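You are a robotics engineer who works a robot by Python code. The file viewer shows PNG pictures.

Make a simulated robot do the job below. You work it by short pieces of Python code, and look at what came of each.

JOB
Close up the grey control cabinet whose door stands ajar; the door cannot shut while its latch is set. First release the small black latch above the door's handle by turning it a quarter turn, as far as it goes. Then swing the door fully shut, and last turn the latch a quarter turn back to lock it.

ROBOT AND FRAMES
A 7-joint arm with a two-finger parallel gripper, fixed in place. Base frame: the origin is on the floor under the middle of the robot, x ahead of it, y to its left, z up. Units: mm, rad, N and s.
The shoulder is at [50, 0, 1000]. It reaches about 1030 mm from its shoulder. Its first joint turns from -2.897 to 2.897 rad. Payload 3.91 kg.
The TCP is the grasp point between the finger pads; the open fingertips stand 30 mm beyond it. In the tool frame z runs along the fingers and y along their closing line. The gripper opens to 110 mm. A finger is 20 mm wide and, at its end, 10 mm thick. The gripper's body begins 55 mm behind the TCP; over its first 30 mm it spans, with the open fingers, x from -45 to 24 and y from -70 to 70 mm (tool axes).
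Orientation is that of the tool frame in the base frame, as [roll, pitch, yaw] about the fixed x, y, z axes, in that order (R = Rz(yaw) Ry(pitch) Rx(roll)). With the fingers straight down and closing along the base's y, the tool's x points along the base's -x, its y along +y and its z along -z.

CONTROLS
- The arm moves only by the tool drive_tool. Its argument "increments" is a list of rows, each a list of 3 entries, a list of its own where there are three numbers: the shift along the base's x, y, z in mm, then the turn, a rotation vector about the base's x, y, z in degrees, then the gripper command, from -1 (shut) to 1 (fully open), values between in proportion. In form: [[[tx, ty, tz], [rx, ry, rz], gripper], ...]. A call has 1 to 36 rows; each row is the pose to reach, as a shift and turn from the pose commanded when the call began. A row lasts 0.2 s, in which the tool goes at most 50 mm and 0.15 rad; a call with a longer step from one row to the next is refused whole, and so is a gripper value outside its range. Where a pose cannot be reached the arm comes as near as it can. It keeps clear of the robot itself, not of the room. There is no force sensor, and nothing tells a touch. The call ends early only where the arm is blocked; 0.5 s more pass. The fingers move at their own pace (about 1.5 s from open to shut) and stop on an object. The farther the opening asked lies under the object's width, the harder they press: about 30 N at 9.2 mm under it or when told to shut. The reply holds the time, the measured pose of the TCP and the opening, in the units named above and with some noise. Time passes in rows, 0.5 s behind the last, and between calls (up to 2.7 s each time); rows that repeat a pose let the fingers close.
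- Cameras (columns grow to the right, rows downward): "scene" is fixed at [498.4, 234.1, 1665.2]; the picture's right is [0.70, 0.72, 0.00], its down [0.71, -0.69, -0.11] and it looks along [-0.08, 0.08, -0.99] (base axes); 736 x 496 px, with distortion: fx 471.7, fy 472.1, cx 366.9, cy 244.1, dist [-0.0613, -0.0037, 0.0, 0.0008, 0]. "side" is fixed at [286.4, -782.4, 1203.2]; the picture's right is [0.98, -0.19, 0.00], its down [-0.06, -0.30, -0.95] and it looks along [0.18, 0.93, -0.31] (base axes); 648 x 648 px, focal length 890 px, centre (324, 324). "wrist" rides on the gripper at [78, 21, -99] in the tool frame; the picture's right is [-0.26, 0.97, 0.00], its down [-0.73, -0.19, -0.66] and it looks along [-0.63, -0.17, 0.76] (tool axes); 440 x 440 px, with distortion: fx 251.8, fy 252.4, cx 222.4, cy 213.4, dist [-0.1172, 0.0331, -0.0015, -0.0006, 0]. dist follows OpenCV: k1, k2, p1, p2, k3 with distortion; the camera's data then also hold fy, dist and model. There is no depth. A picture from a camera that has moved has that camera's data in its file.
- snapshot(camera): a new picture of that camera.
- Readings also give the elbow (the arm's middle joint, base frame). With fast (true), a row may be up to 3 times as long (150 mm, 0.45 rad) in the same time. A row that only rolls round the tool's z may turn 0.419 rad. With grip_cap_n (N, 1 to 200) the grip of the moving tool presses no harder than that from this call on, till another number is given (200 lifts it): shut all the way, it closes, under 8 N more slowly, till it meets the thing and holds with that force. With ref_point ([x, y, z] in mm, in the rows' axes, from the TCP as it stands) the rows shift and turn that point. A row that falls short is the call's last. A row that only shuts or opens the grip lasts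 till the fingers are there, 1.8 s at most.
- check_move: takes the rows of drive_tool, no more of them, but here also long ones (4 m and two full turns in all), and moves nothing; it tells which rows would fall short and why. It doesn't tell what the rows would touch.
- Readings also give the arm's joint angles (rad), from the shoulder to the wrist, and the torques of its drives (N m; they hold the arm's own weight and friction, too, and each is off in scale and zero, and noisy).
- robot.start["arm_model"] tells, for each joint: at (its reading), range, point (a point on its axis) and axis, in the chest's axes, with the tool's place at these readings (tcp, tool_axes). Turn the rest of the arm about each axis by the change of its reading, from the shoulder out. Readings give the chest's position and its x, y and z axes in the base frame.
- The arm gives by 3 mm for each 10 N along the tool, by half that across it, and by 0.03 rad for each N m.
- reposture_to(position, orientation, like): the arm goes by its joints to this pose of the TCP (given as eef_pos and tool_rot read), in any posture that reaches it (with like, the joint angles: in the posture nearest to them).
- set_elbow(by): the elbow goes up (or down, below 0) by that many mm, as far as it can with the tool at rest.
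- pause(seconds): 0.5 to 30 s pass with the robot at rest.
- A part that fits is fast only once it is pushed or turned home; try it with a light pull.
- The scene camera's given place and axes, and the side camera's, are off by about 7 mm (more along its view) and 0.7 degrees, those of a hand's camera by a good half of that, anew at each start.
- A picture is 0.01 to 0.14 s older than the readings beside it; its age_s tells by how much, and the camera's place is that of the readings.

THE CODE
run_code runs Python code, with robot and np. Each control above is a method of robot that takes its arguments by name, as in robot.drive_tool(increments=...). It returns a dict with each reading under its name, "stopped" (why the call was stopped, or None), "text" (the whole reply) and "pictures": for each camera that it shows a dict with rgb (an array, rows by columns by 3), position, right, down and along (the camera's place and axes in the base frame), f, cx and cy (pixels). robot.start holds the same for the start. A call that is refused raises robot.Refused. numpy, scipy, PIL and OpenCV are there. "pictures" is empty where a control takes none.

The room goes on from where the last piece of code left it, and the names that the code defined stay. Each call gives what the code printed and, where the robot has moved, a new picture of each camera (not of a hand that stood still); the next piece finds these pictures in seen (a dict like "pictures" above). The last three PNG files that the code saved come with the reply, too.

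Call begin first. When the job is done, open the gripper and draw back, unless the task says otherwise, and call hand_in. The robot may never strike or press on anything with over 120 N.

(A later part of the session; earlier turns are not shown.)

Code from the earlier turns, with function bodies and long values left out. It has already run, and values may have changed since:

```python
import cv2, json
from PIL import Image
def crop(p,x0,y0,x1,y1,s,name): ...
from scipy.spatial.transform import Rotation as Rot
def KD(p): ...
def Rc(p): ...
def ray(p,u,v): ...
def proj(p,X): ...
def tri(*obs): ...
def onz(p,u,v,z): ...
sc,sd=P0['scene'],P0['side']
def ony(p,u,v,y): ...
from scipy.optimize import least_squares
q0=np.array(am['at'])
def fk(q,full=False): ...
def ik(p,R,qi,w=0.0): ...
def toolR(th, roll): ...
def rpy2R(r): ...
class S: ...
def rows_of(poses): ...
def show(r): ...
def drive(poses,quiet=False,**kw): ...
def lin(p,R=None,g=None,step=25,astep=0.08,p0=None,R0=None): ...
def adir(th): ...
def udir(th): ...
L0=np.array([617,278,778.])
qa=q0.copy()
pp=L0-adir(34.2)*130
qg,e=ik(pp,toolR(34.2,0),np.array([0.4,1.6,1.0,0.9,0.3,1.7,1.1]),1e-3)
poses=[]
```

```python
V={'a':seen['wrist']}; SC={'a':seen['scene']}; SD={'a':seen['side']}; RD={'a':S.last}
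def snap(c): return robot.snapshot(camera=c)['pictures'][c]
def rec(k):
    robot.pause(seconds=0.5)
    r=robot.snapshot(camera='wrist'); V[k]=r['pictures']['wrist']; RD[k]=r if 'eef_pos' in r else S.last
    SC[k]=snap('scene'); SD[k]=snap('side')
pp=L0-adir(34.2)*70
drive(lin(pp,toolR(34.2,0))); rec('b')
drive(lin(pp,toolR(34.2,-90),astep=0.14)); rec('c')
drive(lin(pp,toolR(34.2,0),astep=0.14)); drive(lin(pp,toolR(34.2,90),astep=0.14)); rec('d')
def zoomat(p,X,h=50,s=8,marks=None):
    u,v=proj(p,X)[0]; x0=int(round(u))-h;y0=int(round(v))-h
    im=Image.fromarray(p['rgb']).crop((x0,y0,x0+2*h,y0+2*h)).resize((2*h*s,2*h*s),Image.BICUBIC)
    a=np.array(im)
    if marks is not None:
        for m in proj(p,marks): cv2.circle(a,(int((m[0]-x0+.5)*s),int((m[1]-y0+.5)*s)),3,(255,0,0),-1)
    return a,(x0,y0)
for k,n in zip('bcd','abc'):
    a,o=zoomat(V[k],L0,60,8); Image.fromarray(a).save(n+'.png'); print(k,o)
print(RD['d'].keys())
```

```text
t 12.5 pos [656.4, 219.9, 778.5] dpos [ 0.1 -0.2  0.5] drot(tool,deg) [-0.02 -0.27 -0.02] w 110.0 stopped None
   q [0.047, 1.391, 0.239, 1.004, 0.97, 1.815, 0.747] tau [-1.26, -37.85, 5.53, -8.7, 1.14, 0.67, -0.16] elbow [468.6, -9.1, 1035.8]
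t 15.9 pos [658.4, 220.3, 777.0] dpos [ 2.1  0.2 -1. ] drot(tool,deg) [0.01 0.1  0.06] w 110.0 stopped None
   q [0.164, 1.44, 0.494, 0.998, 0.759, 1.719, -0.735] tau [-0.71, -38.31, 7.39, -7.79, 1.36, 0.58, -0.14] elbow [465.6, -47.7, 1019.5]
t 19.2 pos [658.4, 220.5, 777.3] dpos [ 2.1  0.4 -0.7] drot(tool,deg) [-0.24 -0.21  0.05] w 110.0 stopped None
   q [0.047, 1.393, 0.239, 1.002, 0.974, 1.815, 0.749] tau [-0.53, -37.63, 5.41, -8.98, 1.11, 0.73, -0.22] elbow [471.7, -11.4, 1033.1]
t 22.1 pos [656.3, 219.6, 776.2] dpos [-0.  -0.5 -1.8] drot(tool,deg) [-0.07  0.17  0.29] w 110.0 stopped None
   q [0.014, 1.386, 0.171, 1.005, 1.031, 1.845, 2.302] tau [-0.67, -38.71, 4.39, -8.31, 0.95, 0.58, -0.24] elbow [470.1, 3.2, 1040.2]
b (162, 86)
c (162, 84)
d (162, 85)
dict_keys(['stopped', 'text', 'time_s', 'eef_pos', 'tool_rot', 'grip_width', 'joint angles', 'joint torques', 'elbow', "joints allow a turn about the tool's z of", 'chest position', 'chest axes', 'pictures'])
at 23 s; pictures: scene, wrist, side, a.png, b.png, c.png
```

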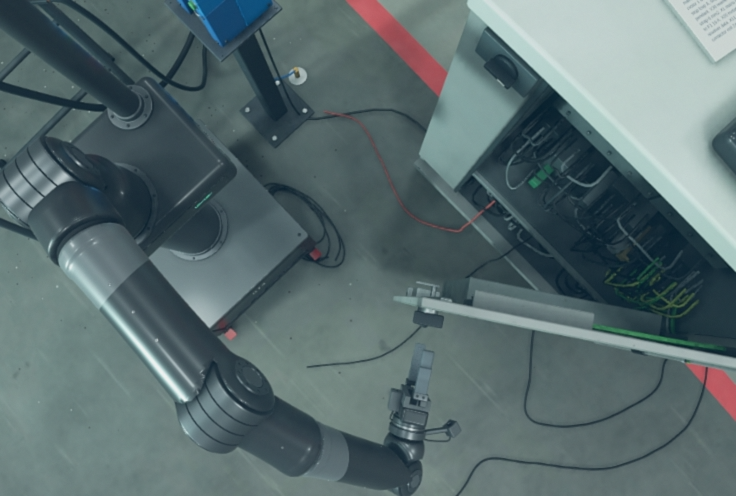

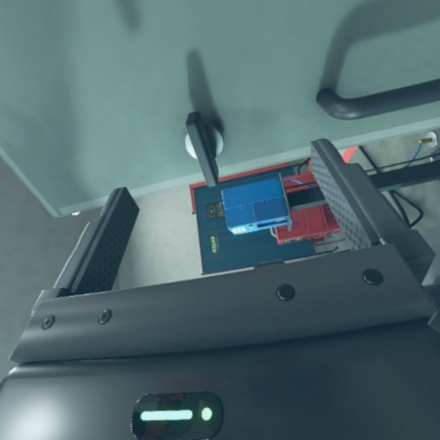

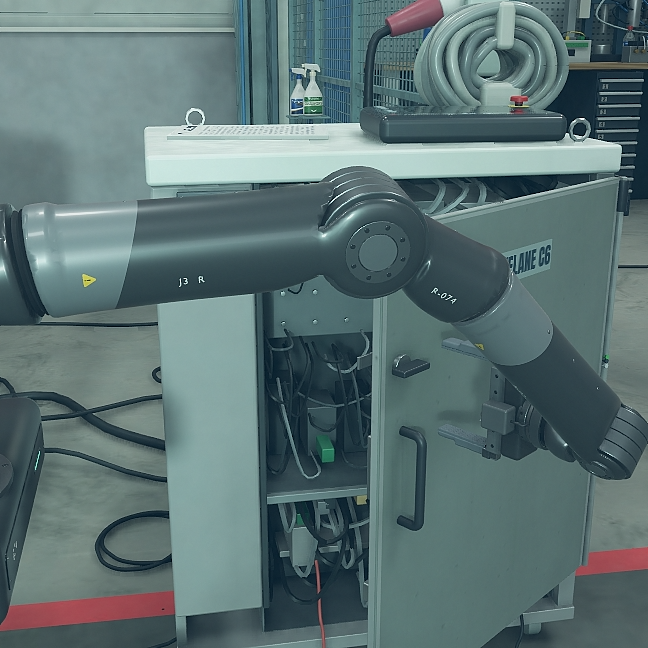

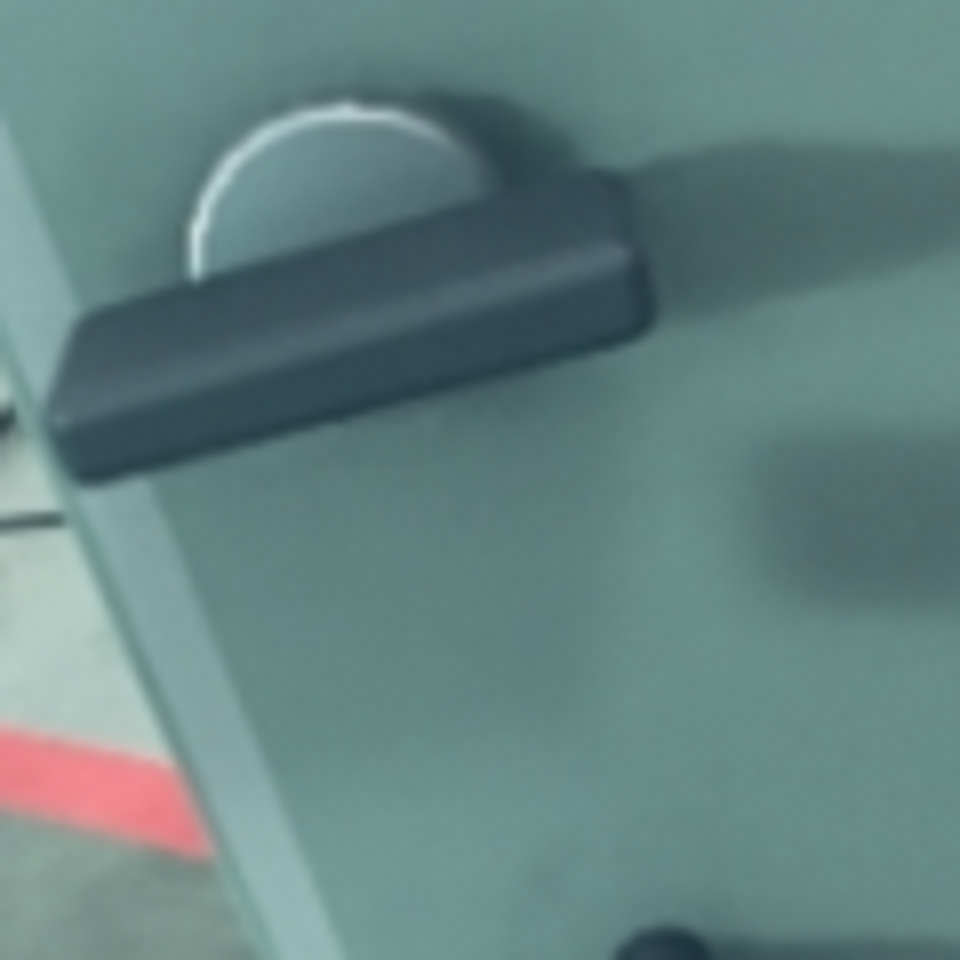

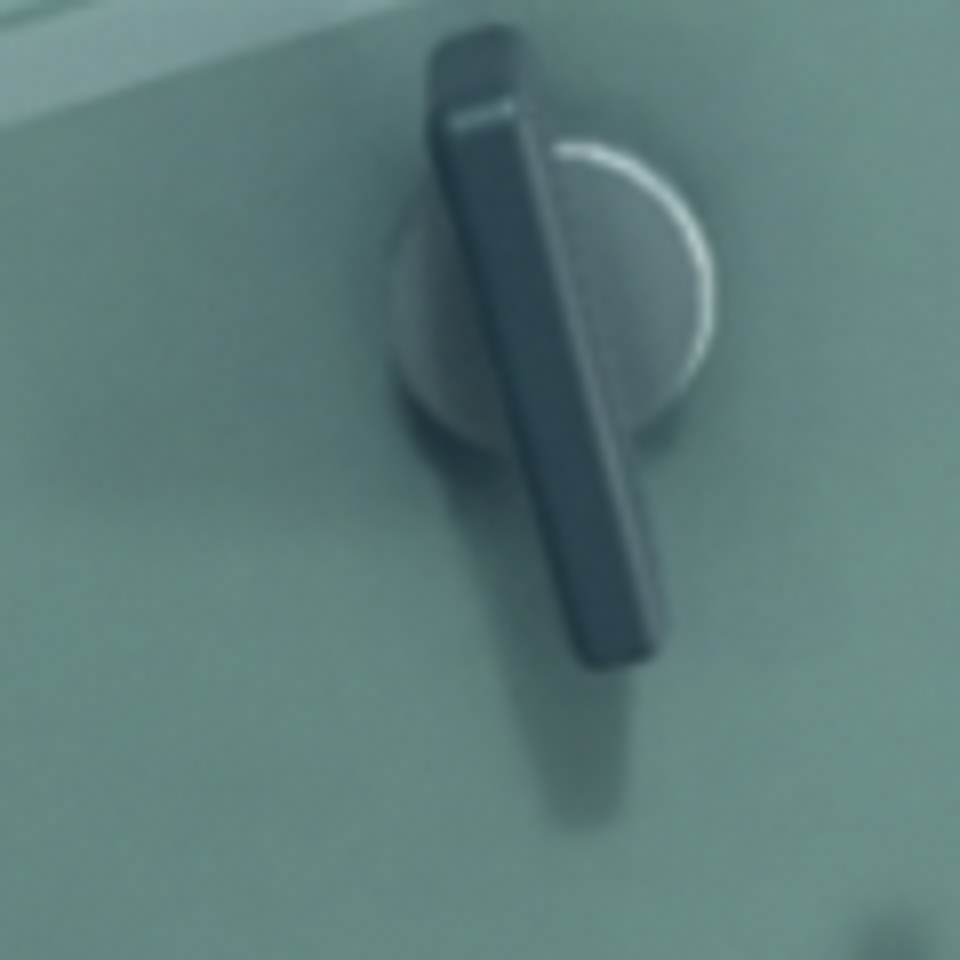

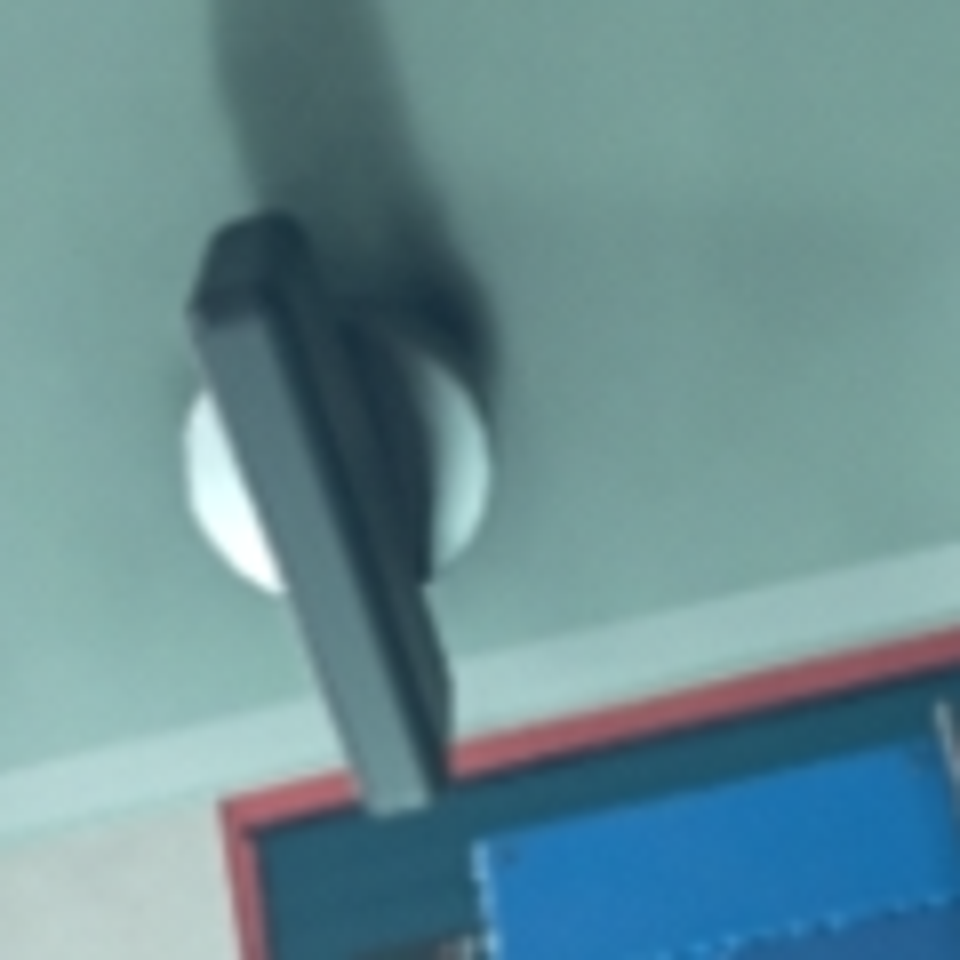

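```python
O={'b':(162,86),'c':(162,84),'d':(162,85)}
def ob(k,u,v,s=8): return (V[k],O[k][0]+u/s-.5,O[k][1]+v/s-.5)
Le=tri(ob('b',66,452),ob('c',482,115),ob('d',400,810)); Ri=tri(ob('b',642,288),ob('c',622,660),ob('d',230,318)); Co=tri(ob('b',350,250),ob('c',553,300),ob('d',338,465))
print(Le,Ri,Co)
c=(Le[0]+Ri[0])/2; d=Ri[0]-Le[0]; print(c,np.linalg.norm(d),np.degrees(np.arctan2(d[1],d[0])),np.degrees(np.arcsin(d[2]/np.linalg.norm(d))))
print('collar rel',(Co[0]-c)@udir(34.2),(Co[0]-c)@adir(34.2),(Co[0]-c)[2])
print(RD['d']['text'])
for k in 'bcd': print(RD[k]['eef_pos'],V[k]['position'])
# scene-camera offset from the finger
a,o=zoomat(SC['d'],L0,60,8,marks=[Le[0],Ri[0],Co[0],np.array(RD['d']['eef_pos'])+adir(34.2)*30+[0,0,60]]); Image.fromarray(a).save('a.png')
a,o=zoomat(SD['d'],L0,80,6,marks=[Le[0],Ri[0],Co[0],np.array(RD['d']['eef_pos'])+adir(34.2)*30+[0,0,60],np.array(RD['d']['eef_pos'])+adir(34.2)*30+[0,0,-60]]); Image.fromarray(a).save('b.png')
```

```text
(array([592.1, 256.8, 791.3]), [2.3, 4.7, 4.4]) (array([634.3, 287.4, 791.1]), [2.6, 4.9, 4.0]) (array([598. , 293.6, 791.7]), [3.1, 5.1, 3.8])
[613.2 272.1 791.2] 52.127152233744674 35.94656133782624 -0.2198313839610681
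collar rel -0.48683210515257 26.32589969025549 0.5
time_s: 22.1
eef_pos: [656.3, 219.6, 776.2]
tool_rot: [-1.572, 0.005, 0.594]
grip_width: 110.0
joint angles: [0.014, 1.386, 0.171, 1.005, 1.031, 1.845, 2.302]
joint torques: [-0.67, -38.71, 4.39, -8.31, 0.95, 0.58, -0.24]
elbow: [470.1, 3.2, 1040.2]
joints allow a turn about the tool's z of: [0.698, -6.109]
chest position: [0.2, -0.2, 999.1]
chest axes: [[1.0, 0.0, -0.0001], [0.0, 1.0, 0.0], [0.0001, 0.0, 1.0]]
[656.4, 219.9, 778.5] [729.2 150.6 857.9]
[658.4, 220.3, 777.0] [648.   93.7 799.2]
[656.3, 219.6, 776.2] [777.  181.8 756.8]
at 23 s; pictures: a.png, b.png
```

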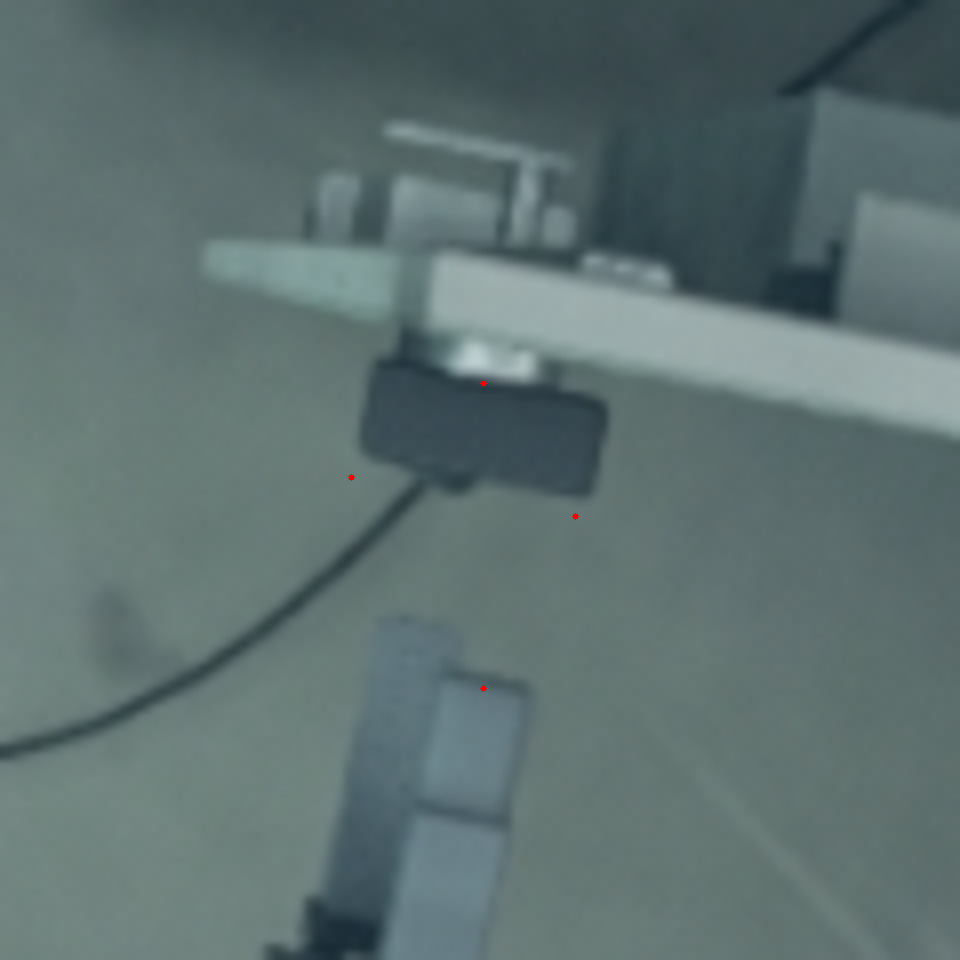

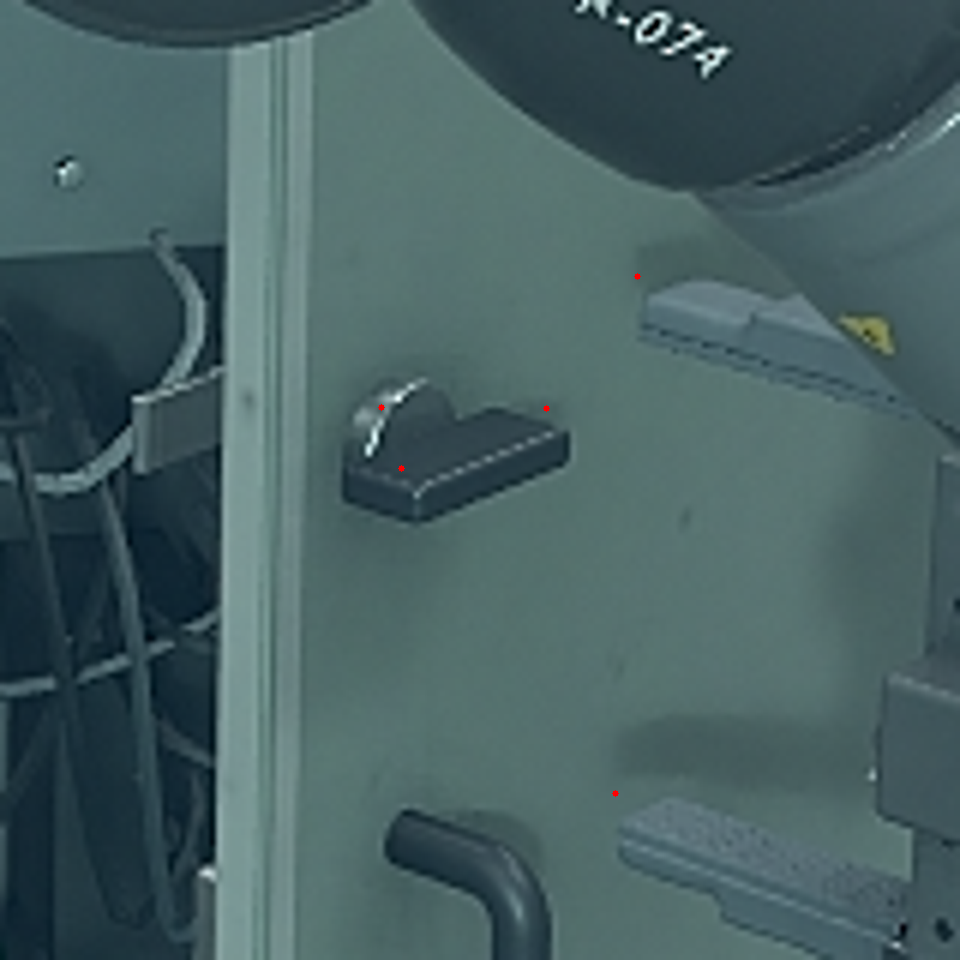

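```python
def pose(r): return np.array(r['eef_pos'],float),rpy2R(r['tool_rot'])
def toW(r,X): p,R=pose(r); return np.atleast_2d(X)@R.T+p
tipsL=np.array([[10,-55,30],[-10,-55,30],[10,-65,30],[-10,-65,30.]]); tipsR=tipsL*[1,-1,1]
a1,o1=zoomat(V['d'],toW(RD['d'],tipsL).mean(0),30,12,marks=toW(RD['d'],tipsL))
a2,o2=zoomat(V['b'],toW(RD['b'],tipsR).mean(0),30,12,marks=toW(RD['b'],tipsR))
Image.fromarray(np.hstack([a1,a2])).save('a.png'); print(o1,o2)
a,o=zoomat(SC['b'],pose(RD['b'])[0],60,8,marks=toW(RD['b'],np.r_[tipsL,tipsR])); Image.fromarray(a).save('b.png'); print(o)
a,o=zoomat(SD['b'],pose(RD['b'])[0],60,8,marks=toW(RD['b'],np.r_[tipsL,tipsR])); Image.fromarray(a).save('c.png'); print(o)
```

```text
(105, 166) (293, 123)
(361, 304)
(398, 325)
at 23 s; pictures: a.png, b.png, c.png
```

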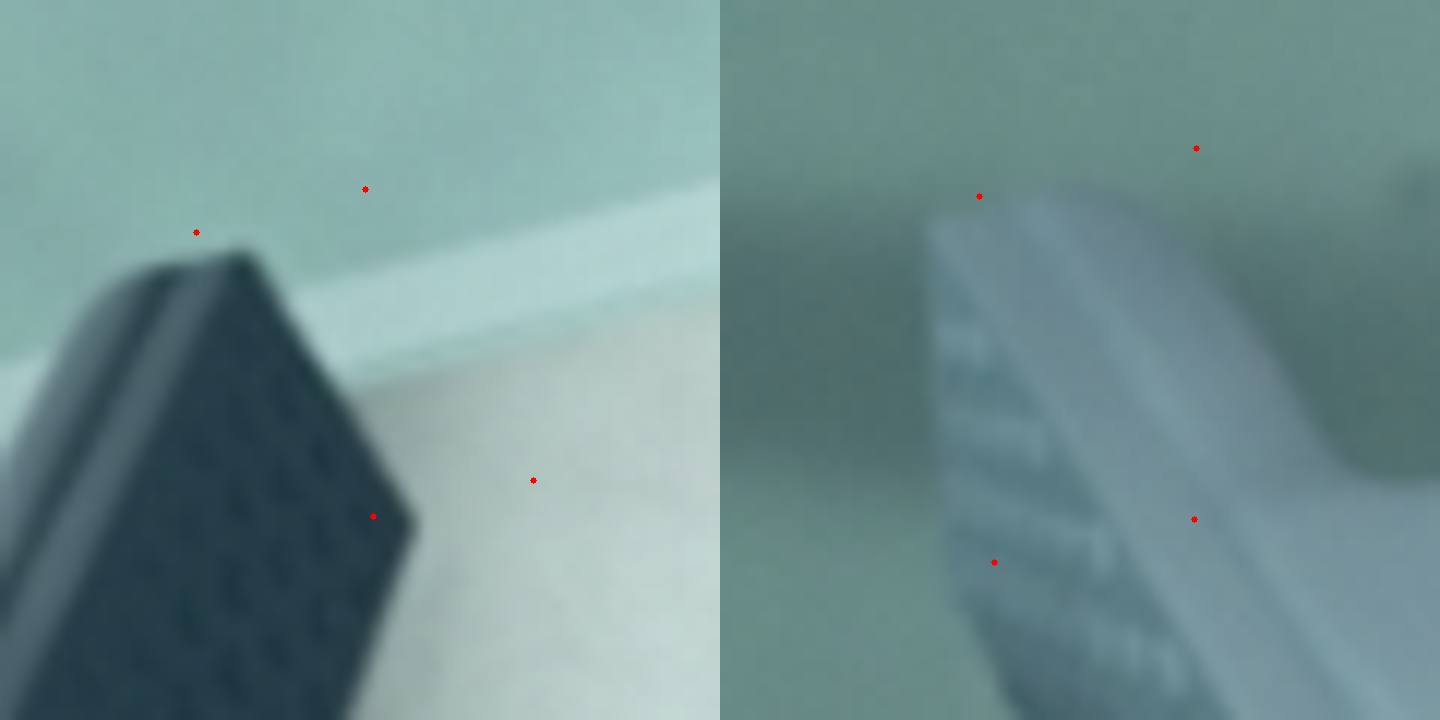

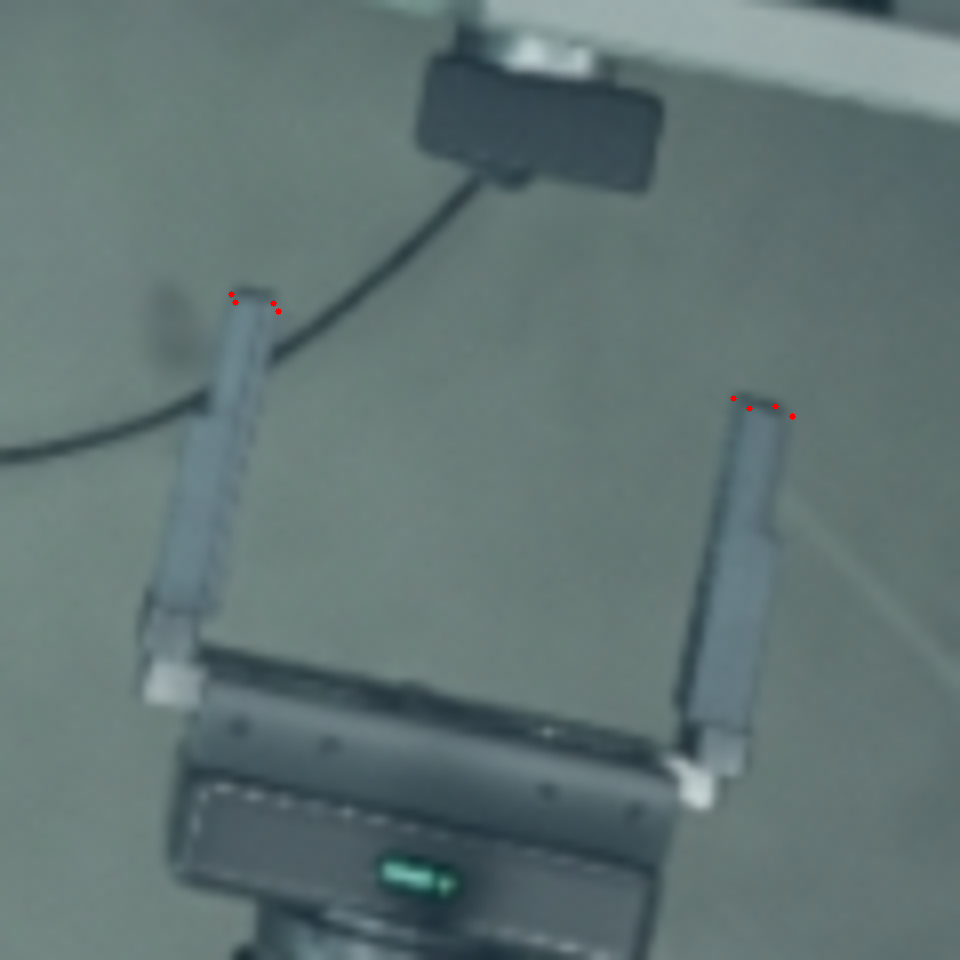

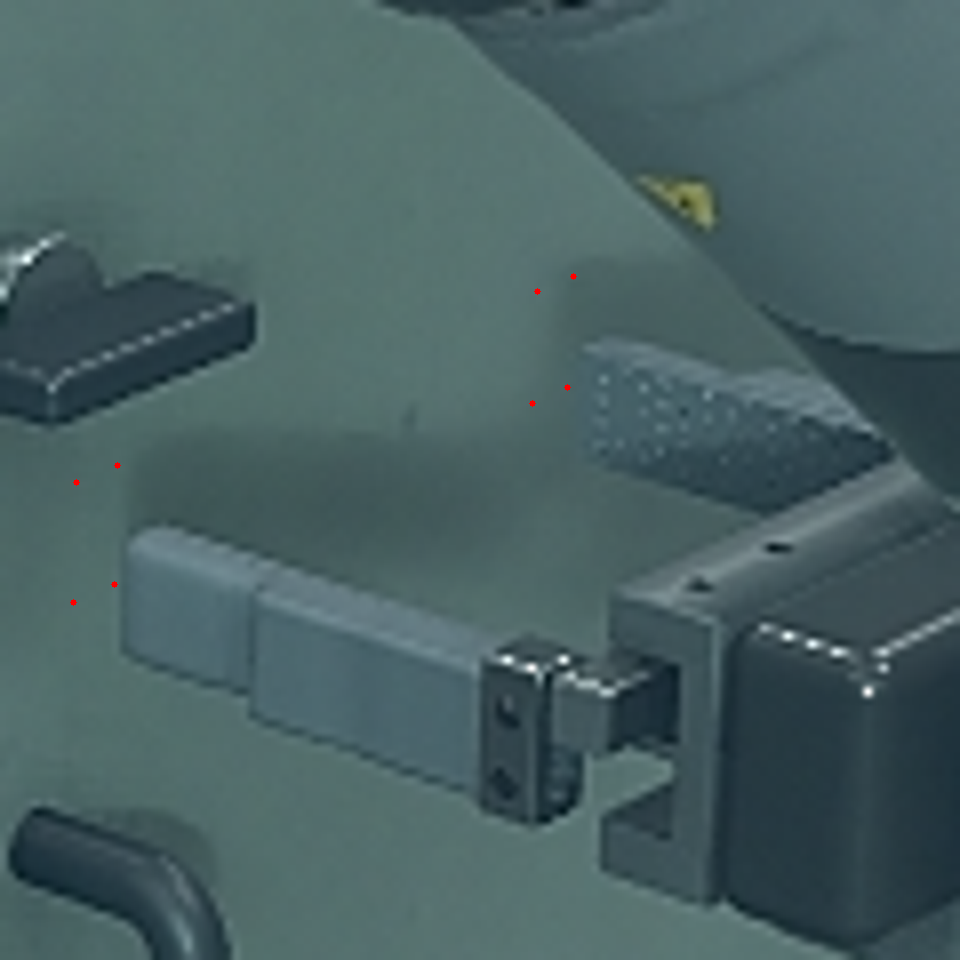

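```python
def adj(p,x):
    q=dict(p); R=Rc(p); R2=Rot.from_rotvec(x[3:6]).as_matrix()@R
    q['position']=np.array(p['position'])+R.T@x[:3]; q['right'],q['down'],q['along']=R2; return q
def px(o,u,v,s): return np.array([o[0]+u/s-.5,o[1]+v/s-.5])
obs=[] # (camtype,pic,point or idx,uv,sigma)
for k,X,uv in [('d',[9.5,-55,30],px((105,166),245,250,12)),('d',[-9.5,-55,30],px((105,166),418,525,12)),('b',[9.5,55,30],px((293,123),205,218,12)),('b',[-9.5,55,30],px((293,123),225,575,12))]:
    obs.append((0,V[k],toW(RD[k],X)[0],uv,1.0))
for X,uv in [([10,-60,30],px((361,304),256,293,8)),([10,60,30],px((361,304),765,403,8))]: obs.append((1,sc,toW(RD['b'],X)[0],uv,0.6))
od=zoomat(SC['d'],L0,60,8)[1]
obs.append((1,sc,toW(RD['d'],[0,-63,30])[0],px(od,487,678,8),0.6)); obs.append((1,sc,toW(RD['d'],[0,55,30])[0],px(od,422,622,8),0.6))
for X,uv in [([9.5,55,30],(585,348)),([-9.5,55,30],(582,455)),([9.5,-64,30],(124,540)),([-9.5,-64,30],(120,652))]: obs.append((2,sd,toW(RD['b'],X)[0],px((398,325),*uv,8),0.8))
for i,l in enumerate([(('b',66,452),('c',482,115),('d',400,810)),(('b',642,288),('c',622,660),('d',230,318)),(('b',350,250),('c',553,300),('d',338,465))]):
    for k,u,v in l: obs.append((0,V[k],i,px(O[k],u,v,8),1.0))
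os_=zoomat(SD['d'],L0,80,6)[1]
obs+= [(1,sc,0,px(od,357,452,8),0.6),(1,sc,1,px(od,590,495,8),0.6),(2,sd,0,px(os_,420,505,6),0.7),(2,sd,1,px(os_,570,443,6),0.7)]
def res(x):
    r=[]
    for t,p,X,uv,s in obs:
        if isinstance(X,int): X=x[18+3*X:21+3*X]
        r+=list((proj(adj(p,x[6*t:6*t+6]),X)[0]-uv)/s)
    r+=list(x[:3]/3)+list(x[3:6]/0.006)
    for t in (1,2): r+=list(x[6*t:6*t+3]/[5,5,8])+list(x[6*t+3:6*t+6]/0.01)
    return np.array(r)
x0=np.r_[np.zeros(18),Le[0],Ri[0],Co[0]]
s=least_squares(res,x0,x_scale=np.r_[[1,1,1,.003,.003,.003]*3,np.ones(9)]); XC=s.x
print(XC[:18].reshape(3,6).round(4)); print(XC[18:].reshape(3,3).round(1)); print(res(XC).round(1))
Lw=(XC[18:21]+XC[21:24])/2; d=XC[21:24]-XC[18:21]; print(Lw,np.linalg.norm(d),np.degrees(np.arctan2(d[1],d[0])), (XC[24:27]-Lw)@adir(34.2),(XC[24:27]-Lw)@udir(34.2))
def cw(p): return adj(p,XC[0:6])
def cs(p): return adj(p,XC[6:12])
def cd(p): return adj(p,XC[12:18])
```

```text
[[ 3.9508e+00 -1.9061e+00  4.8519e+00 -4.3000e-03 -9.0000e-04 -3.7000e-03]
 [-2.2560e-01  1.3290e-01 -7.5560e-01  3.0000e-03  5.0000e-04  4.5000e-03]
 [-1.0860e-01 -1.4240e+00  4.9898e+00 -5.9000e-03  5.4000e-03  7.0000e-04]]
[[591.1 261.2 790.6]
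 [633.5 291.1 790.6]
 [597.3 297.6 791.1]]
[ 1.  -0.7  0.8 -0.2  0.1  0.6  0.1  0.7  0.1  0.3  0.8 -0.1 -0.3  0.2
 -0.1  0.5 -0.4 -0.1 -0.7 -0.1 -0.1 -0.2  0.1  0.1 -0.7  0.2 -0.1 -0.3
  0.1 -0.3 -0.4  0.9  0.6 -0.  -1.  -1.2  0.1  1.3  0.4 -0.7 -0.9 -0.6
  0.9 -0.4 -1.4 -0.5  0.7 -0.   0.2  0.3  1.3 -0.6  1.6 -0.7 -0.2 -0.6
 -0.   0.  -0.1  0.3  0.1  0.4 -0.  -0.3  0.6 -0.6  0.5  0.1]
[612.30093546 276.15633406 790.59491845] 51.88904680058774 35.20240754709549 26.156073247698156 -0.4094313134125303
at 23 s; pictures: none, as the robot has not moved
```

```python
TH=34.4
def gw(w): return -1+2*w/110
pp=Lw-adir(TH)*70
drive(lin(pp,toolR(TH,0),astep=0.14,g=gw(36)),quiet=True)
drive(lin(pp,toolR(TH,-90),astep=0.14))
drive(lin(Lw-adir(TH)*38,step=8)); rec('e')
def look(k,extra=None):
    m=np.r_[XC[18:].reshape(3,3)] if extra is None else extra
    a,_=zoomat(cw(V[k]),toW(RD[k],[0,0,20])[0],70,5,marks=m); b,_=zoomat(cs(SC[k]),toW(RD[k],[0,0,20])[0],35,10); c,_=zoomat(cd(SD[k]),toW(RD[k],[0,0,20])[0],70,5)
    Image.fromarray(np.hstack([a,b,c])).save('a.png')
look('e')
```

```text
t 28.3 pos [652.1, 218.3, 790.8] dpos [ 0.3 -0.1  0.2] drot(tool,deg) [-0.22  0.01 -0.11] w 36.1 stopped None
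   q [0.26, 1.463, 0.686, 1.045, 0.595, 1.648, -0.66] tau [-0.05, -37.25, 9.71, -5.7, 1.47, 0.5, -0.13] elbow [460.8, -83.4, 1014.6]
t 29.6 pos [635.9, 244.0, 790.5] dpos [ 2.1 -0.8 -0.1] drot(tool,deg) [-0.22 -0.1   0.17] w 36.1 stopped None
   q [0.251, 1.44, 0.696, 1.129, 0.607, 1.576, -0.681] tau [-0.98, -35.81, 9.87, -5.43, 1.26, 0.49, -0.23] elbow [463.5, -78.4, 1025.2]
at 30 s; pictures: scene, wrist, side
```

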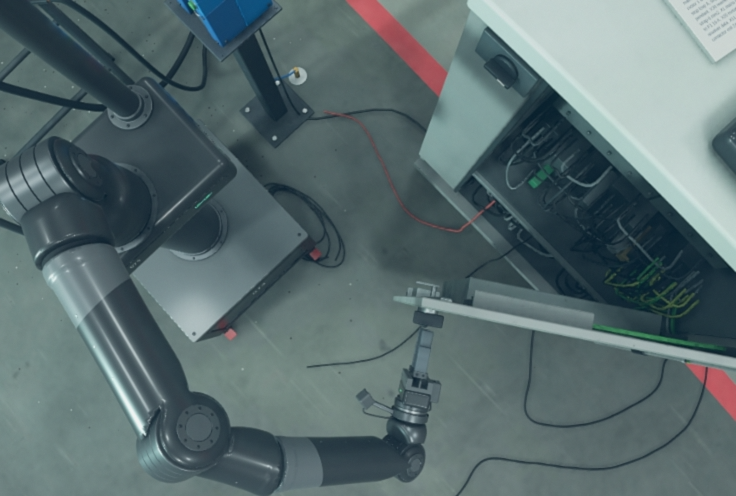

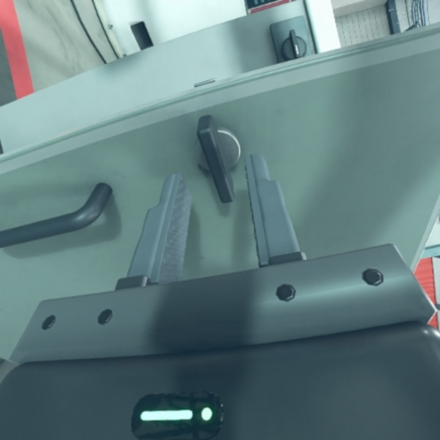

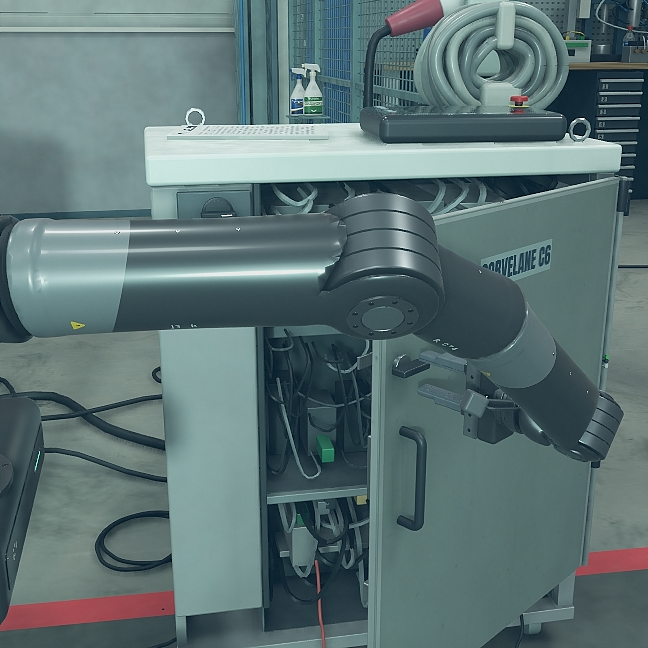

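View /workdir/runs/start0/a.png

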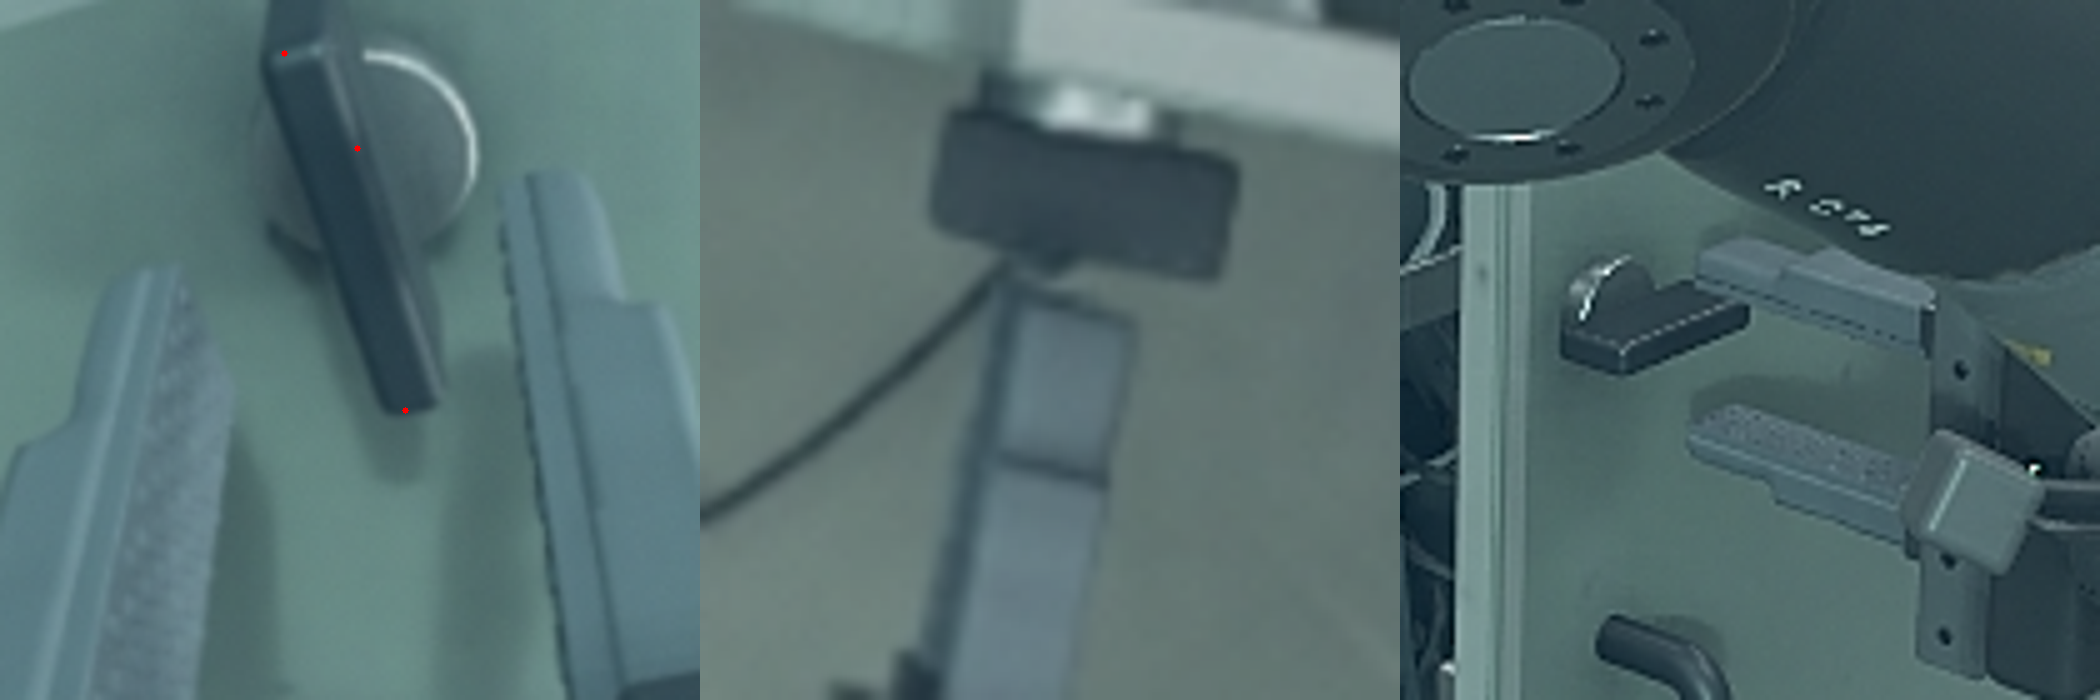

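```python
def look(k,extra=None,name='a.png'):
    a,_=zoomat(cw(V[k]),toW(RD[k],[0,0,20])[0],65,4,marks=extra); b,_=zoomat(cs(SC[k]),toW(RD[k],[0,0,40])[0],32,8); c,_=zoomat(cd(SD[k]),toW(RD[k],[0,0,40])[0],65,4)
    b=cv2.resize(b,(520,520)); Image.fromarray(np.hstack([a,b,c])).save(name)
G0=Lw-adir(TH)*11+[0,0,0.4]
drive(lin(G0,step=6))
drive([(S.p,S.R,-1.0)]*5,grip_cap_n=25); rec('f'); show(RD['f']); look('f')
```

```text
t 31.6 pos [620.2, 266.3, 790.1] dpos [ 1.7 -0.8 -0.9] drot(tool,deg) [-0.27 -0.05 -0.  ] w 36.1 stopped None
   q [0.241, 1.424, 0.709, 1.192, 0.62, 1.518, -0.698] tau [0.03, -36.79, 10.33, -5.06, 1.38, 0.48, -0.19] elbow [464.5, -75.4, 1030.6]
t 34.5 pos [618.9, 267.1, 790.2] dpos [ 0.4  0.  -0.8] drot(tool,deg) [ 0.01 -0.05  0.11] w 9.8 stopped None
   q [0.239, 1.424, 0.707, 1.192, 0.618, 1.517, -0.7] tau [0.53, -40.13, 13.01, -5.83, 2.63, 1.22, -0.05] elbow [464.5, -75.4, 1030.6]
t 34.5 pos [618.9, 267.1, 790.2] dpos [ 0.4  0.  -0.8] drot(tool,deg) [ 0.01 -0.05  0.11] w 9.8 stopped None
   q [0.239, 1.424, 0.707, 1.192, 0.618, 1.517, -0.7] tau [0.53, -40.13, 13.01, -5.83, 2.63, 1.22, -0.05] elbow [464.5, -75.4, 1030.6]
at 35 s; pictures: scene, wrist, side, a.png
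```

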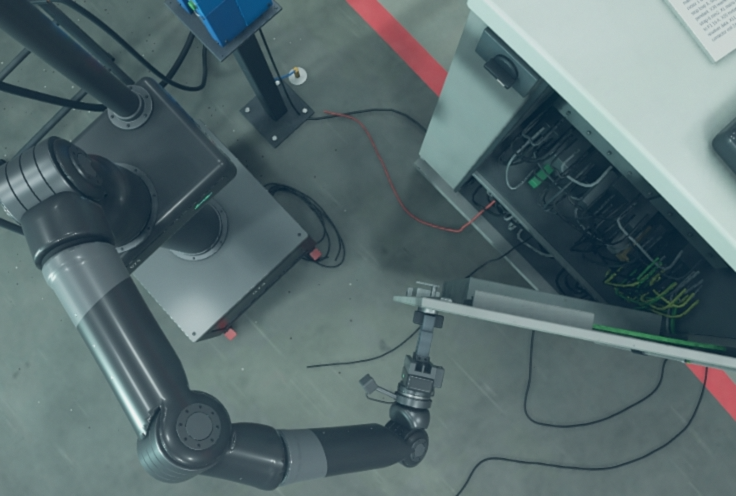

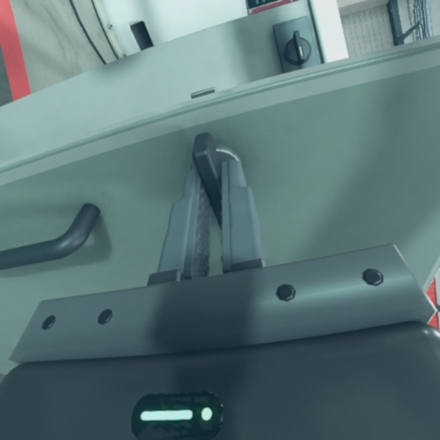

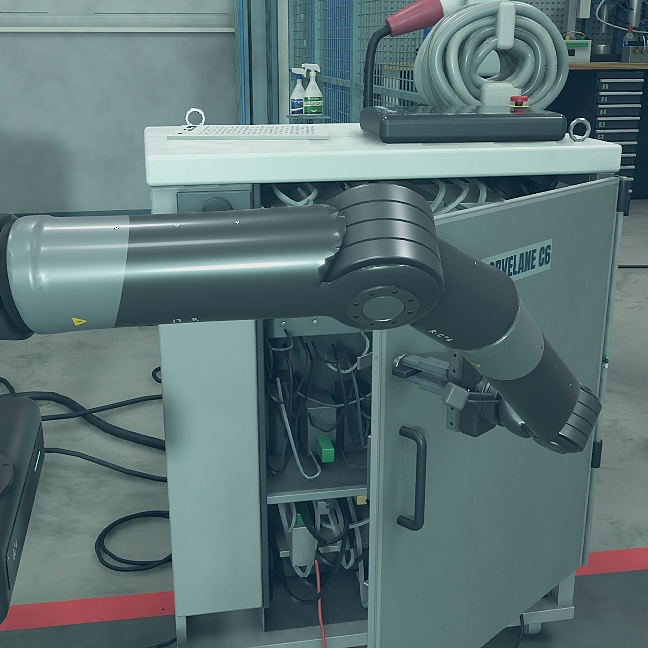

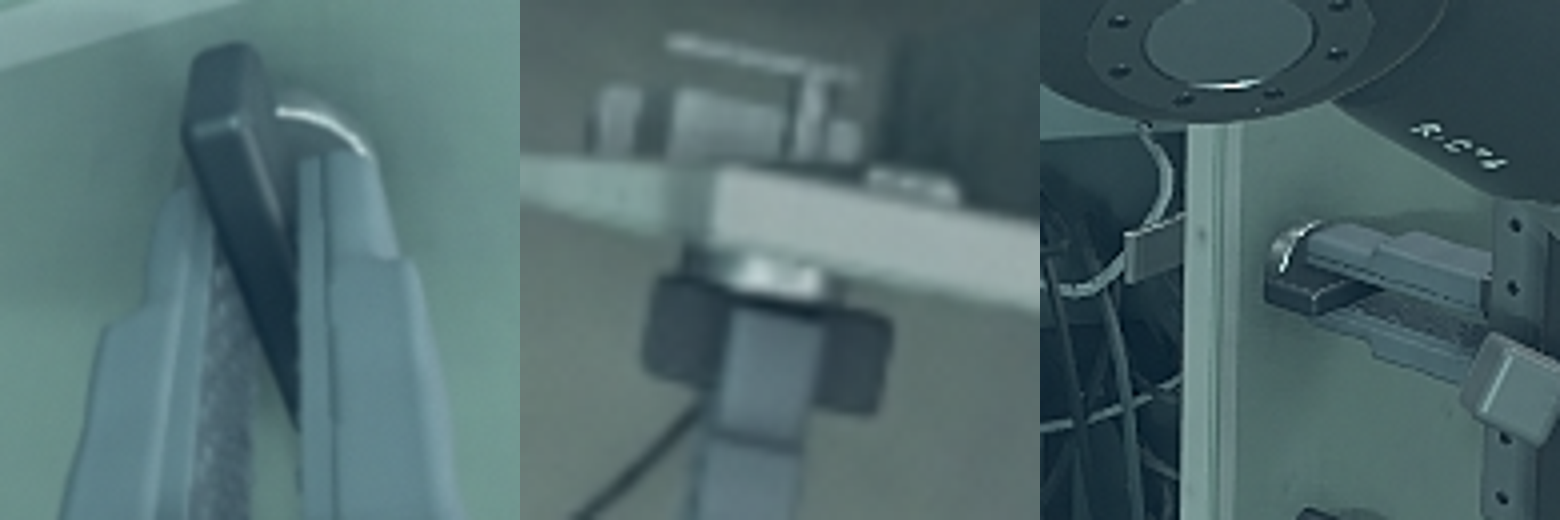

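```python
G0=G0+[0,0,-0.7]
def rd(n=4):
    T=[];P=[];W=[];Q=[]
    for i in range(n):
        r=robot.pause(seconds=0.5); T.append(r['joint torques']);P.append(r['eef_pos']);W.append(r['grip_width']);Q.append(Rot.from_matrix(S.R.T@rpy2R(r['tool_rot'])).as_rotvec())
    print('   avg tau',np.mean(T,0).round(2),'dpos',(np.mean(P,0)-S.p).round(1),'drot',np.degrees(np.mean(Q,0)).round(2),'w',np.mean(W).round(2)); return np.mean(T,0),np.mean(P,0),np.mean(W)
drive(lin(G0)); rd(3)
for a in (2,4):
    drive(lin(G0,toolR(TH,-90+a),astep=0.02)); t,_,w=rd(2)
    if abs(t[6]+0.15)>0.45: break
rec('g'); look('g')
```

```text
t 35.5 pos [618.9, 267.1, 790.2] dpos [ 0.4  0.  -0.1] drot(tool,deg) [ 0.01 -0.05  0.11] w 9.8 stopped None
   q [0.239, 1.424, 0.707, 1.192, 0.618, 1.517, -0.7] tau [-0.73, -38.98, 12.71, -6.73, 3.01, 1.0, -0.08] elbow [464.5, -75.4, 1030.6]
   avg tau [ -0.57 -38.17  12.17  -6.07   2.42   0.93  -0.08] dpos [ 0.4  0.  -0.1] drot [ 0.01 -0.05  0.11] w 9.8
t 37.8 pos [619.0, 267.1, 790.2] dpos [ 0.5  0.  -0.1] drot(tool,deg) [ 0.01  0.07 -1.14] w 10.1 stopped None
   q [0.239, 1.422, 0.705, 1.192, 0.621, 1.518, -0.688] tau [-0.86, -38.17, 11.28, -5.87, 2.42, 0.98, 0.41] elbow [461.7, -72.5, 1030.0]
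   avg tau [ -0.26 -37.66  11.39  -5.57   2.38   0.88   0.46] dpos [ 0.5  0.  -0.1] drot [ 0.01  0.07 -1.14] w 10.1
at 39 s; pictures: scene, wrist, side, a.png
```

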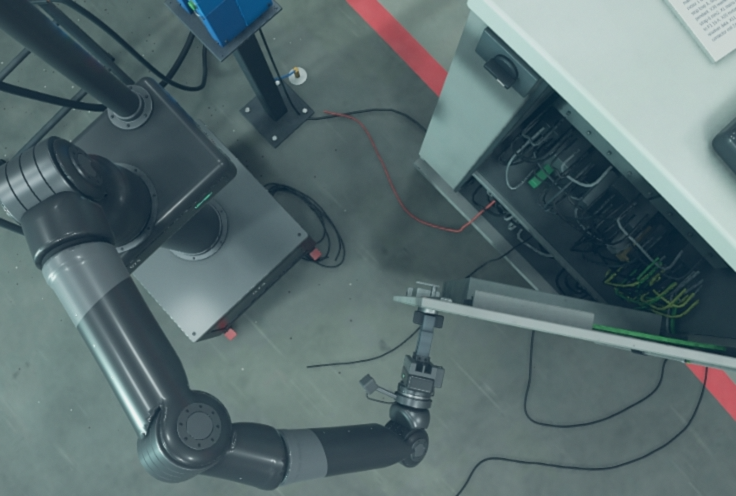

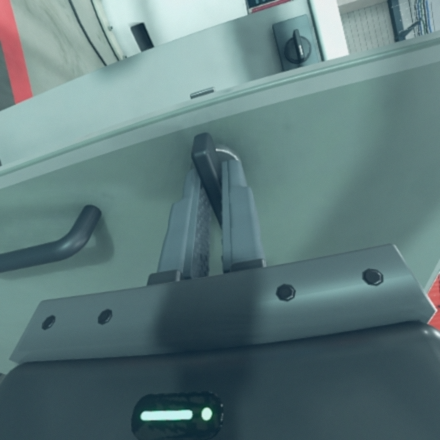

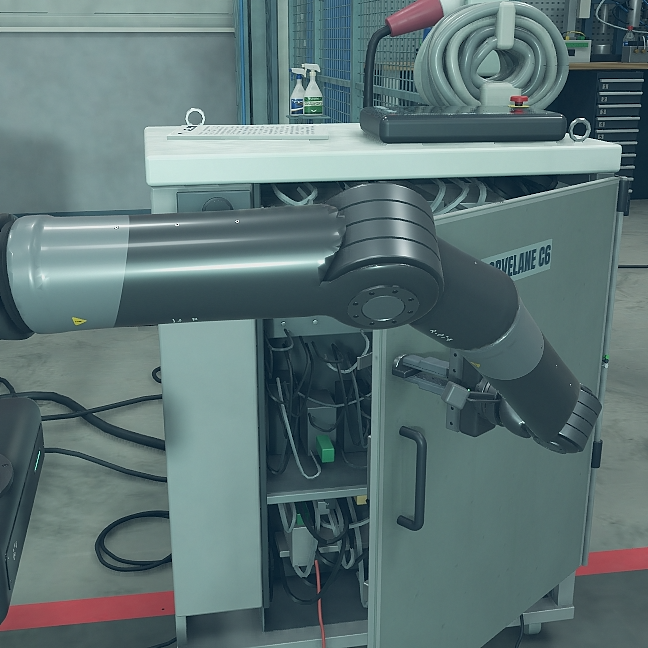

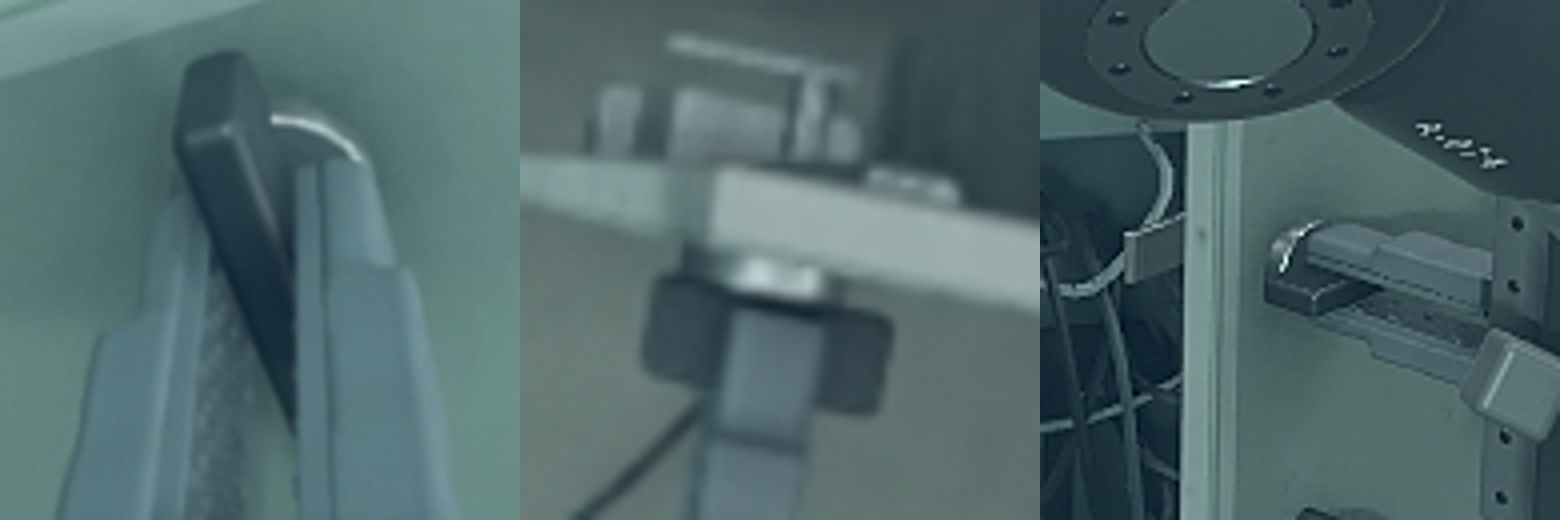

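```python
for a in (0,-2,-4,-7):
    print(a); drive(lin(G0,toolR(TH,-90+a),astep=0.02),quiet=True); t,_,w=rd(2)
    if abs(t[6]+0.15)>0.6 or w>10.5: break
rec('g'); look('g')
```

```text
0
   avg tau [ -0.3  -38.34  11.82  -5.9    2.28   0.85  -0.16] dpos [ 0.5 -0.1 -0.1] drot [-0.05  0.07 -0.06] w 9.8
-2
   avg tau [ -0.4  -38.57  12.08  -6.09   2.26   0.88  -0.15] dpos [ 0.5 -0.1 -0.1] drot [ 0.01  0.01 -0.12] w 9.8
-4
   avg tau [ -0.08 -37.78  12.01  -5.93   2.25   0.86  -0.19] dpos [ 0.5 -0.1 -0.1] drot [0.01 0.01 0.05] w 9.8
-7
   avg tau [ -0.16 -37.78  12.    -5.87   2.18   0.88  -0.21] dpos [ 0.5 -0.1  0. ] drot [ 0.07 -0.05  0.01] w 9.8
at 46 s; pictures: scene, wrist, side, a.png
```

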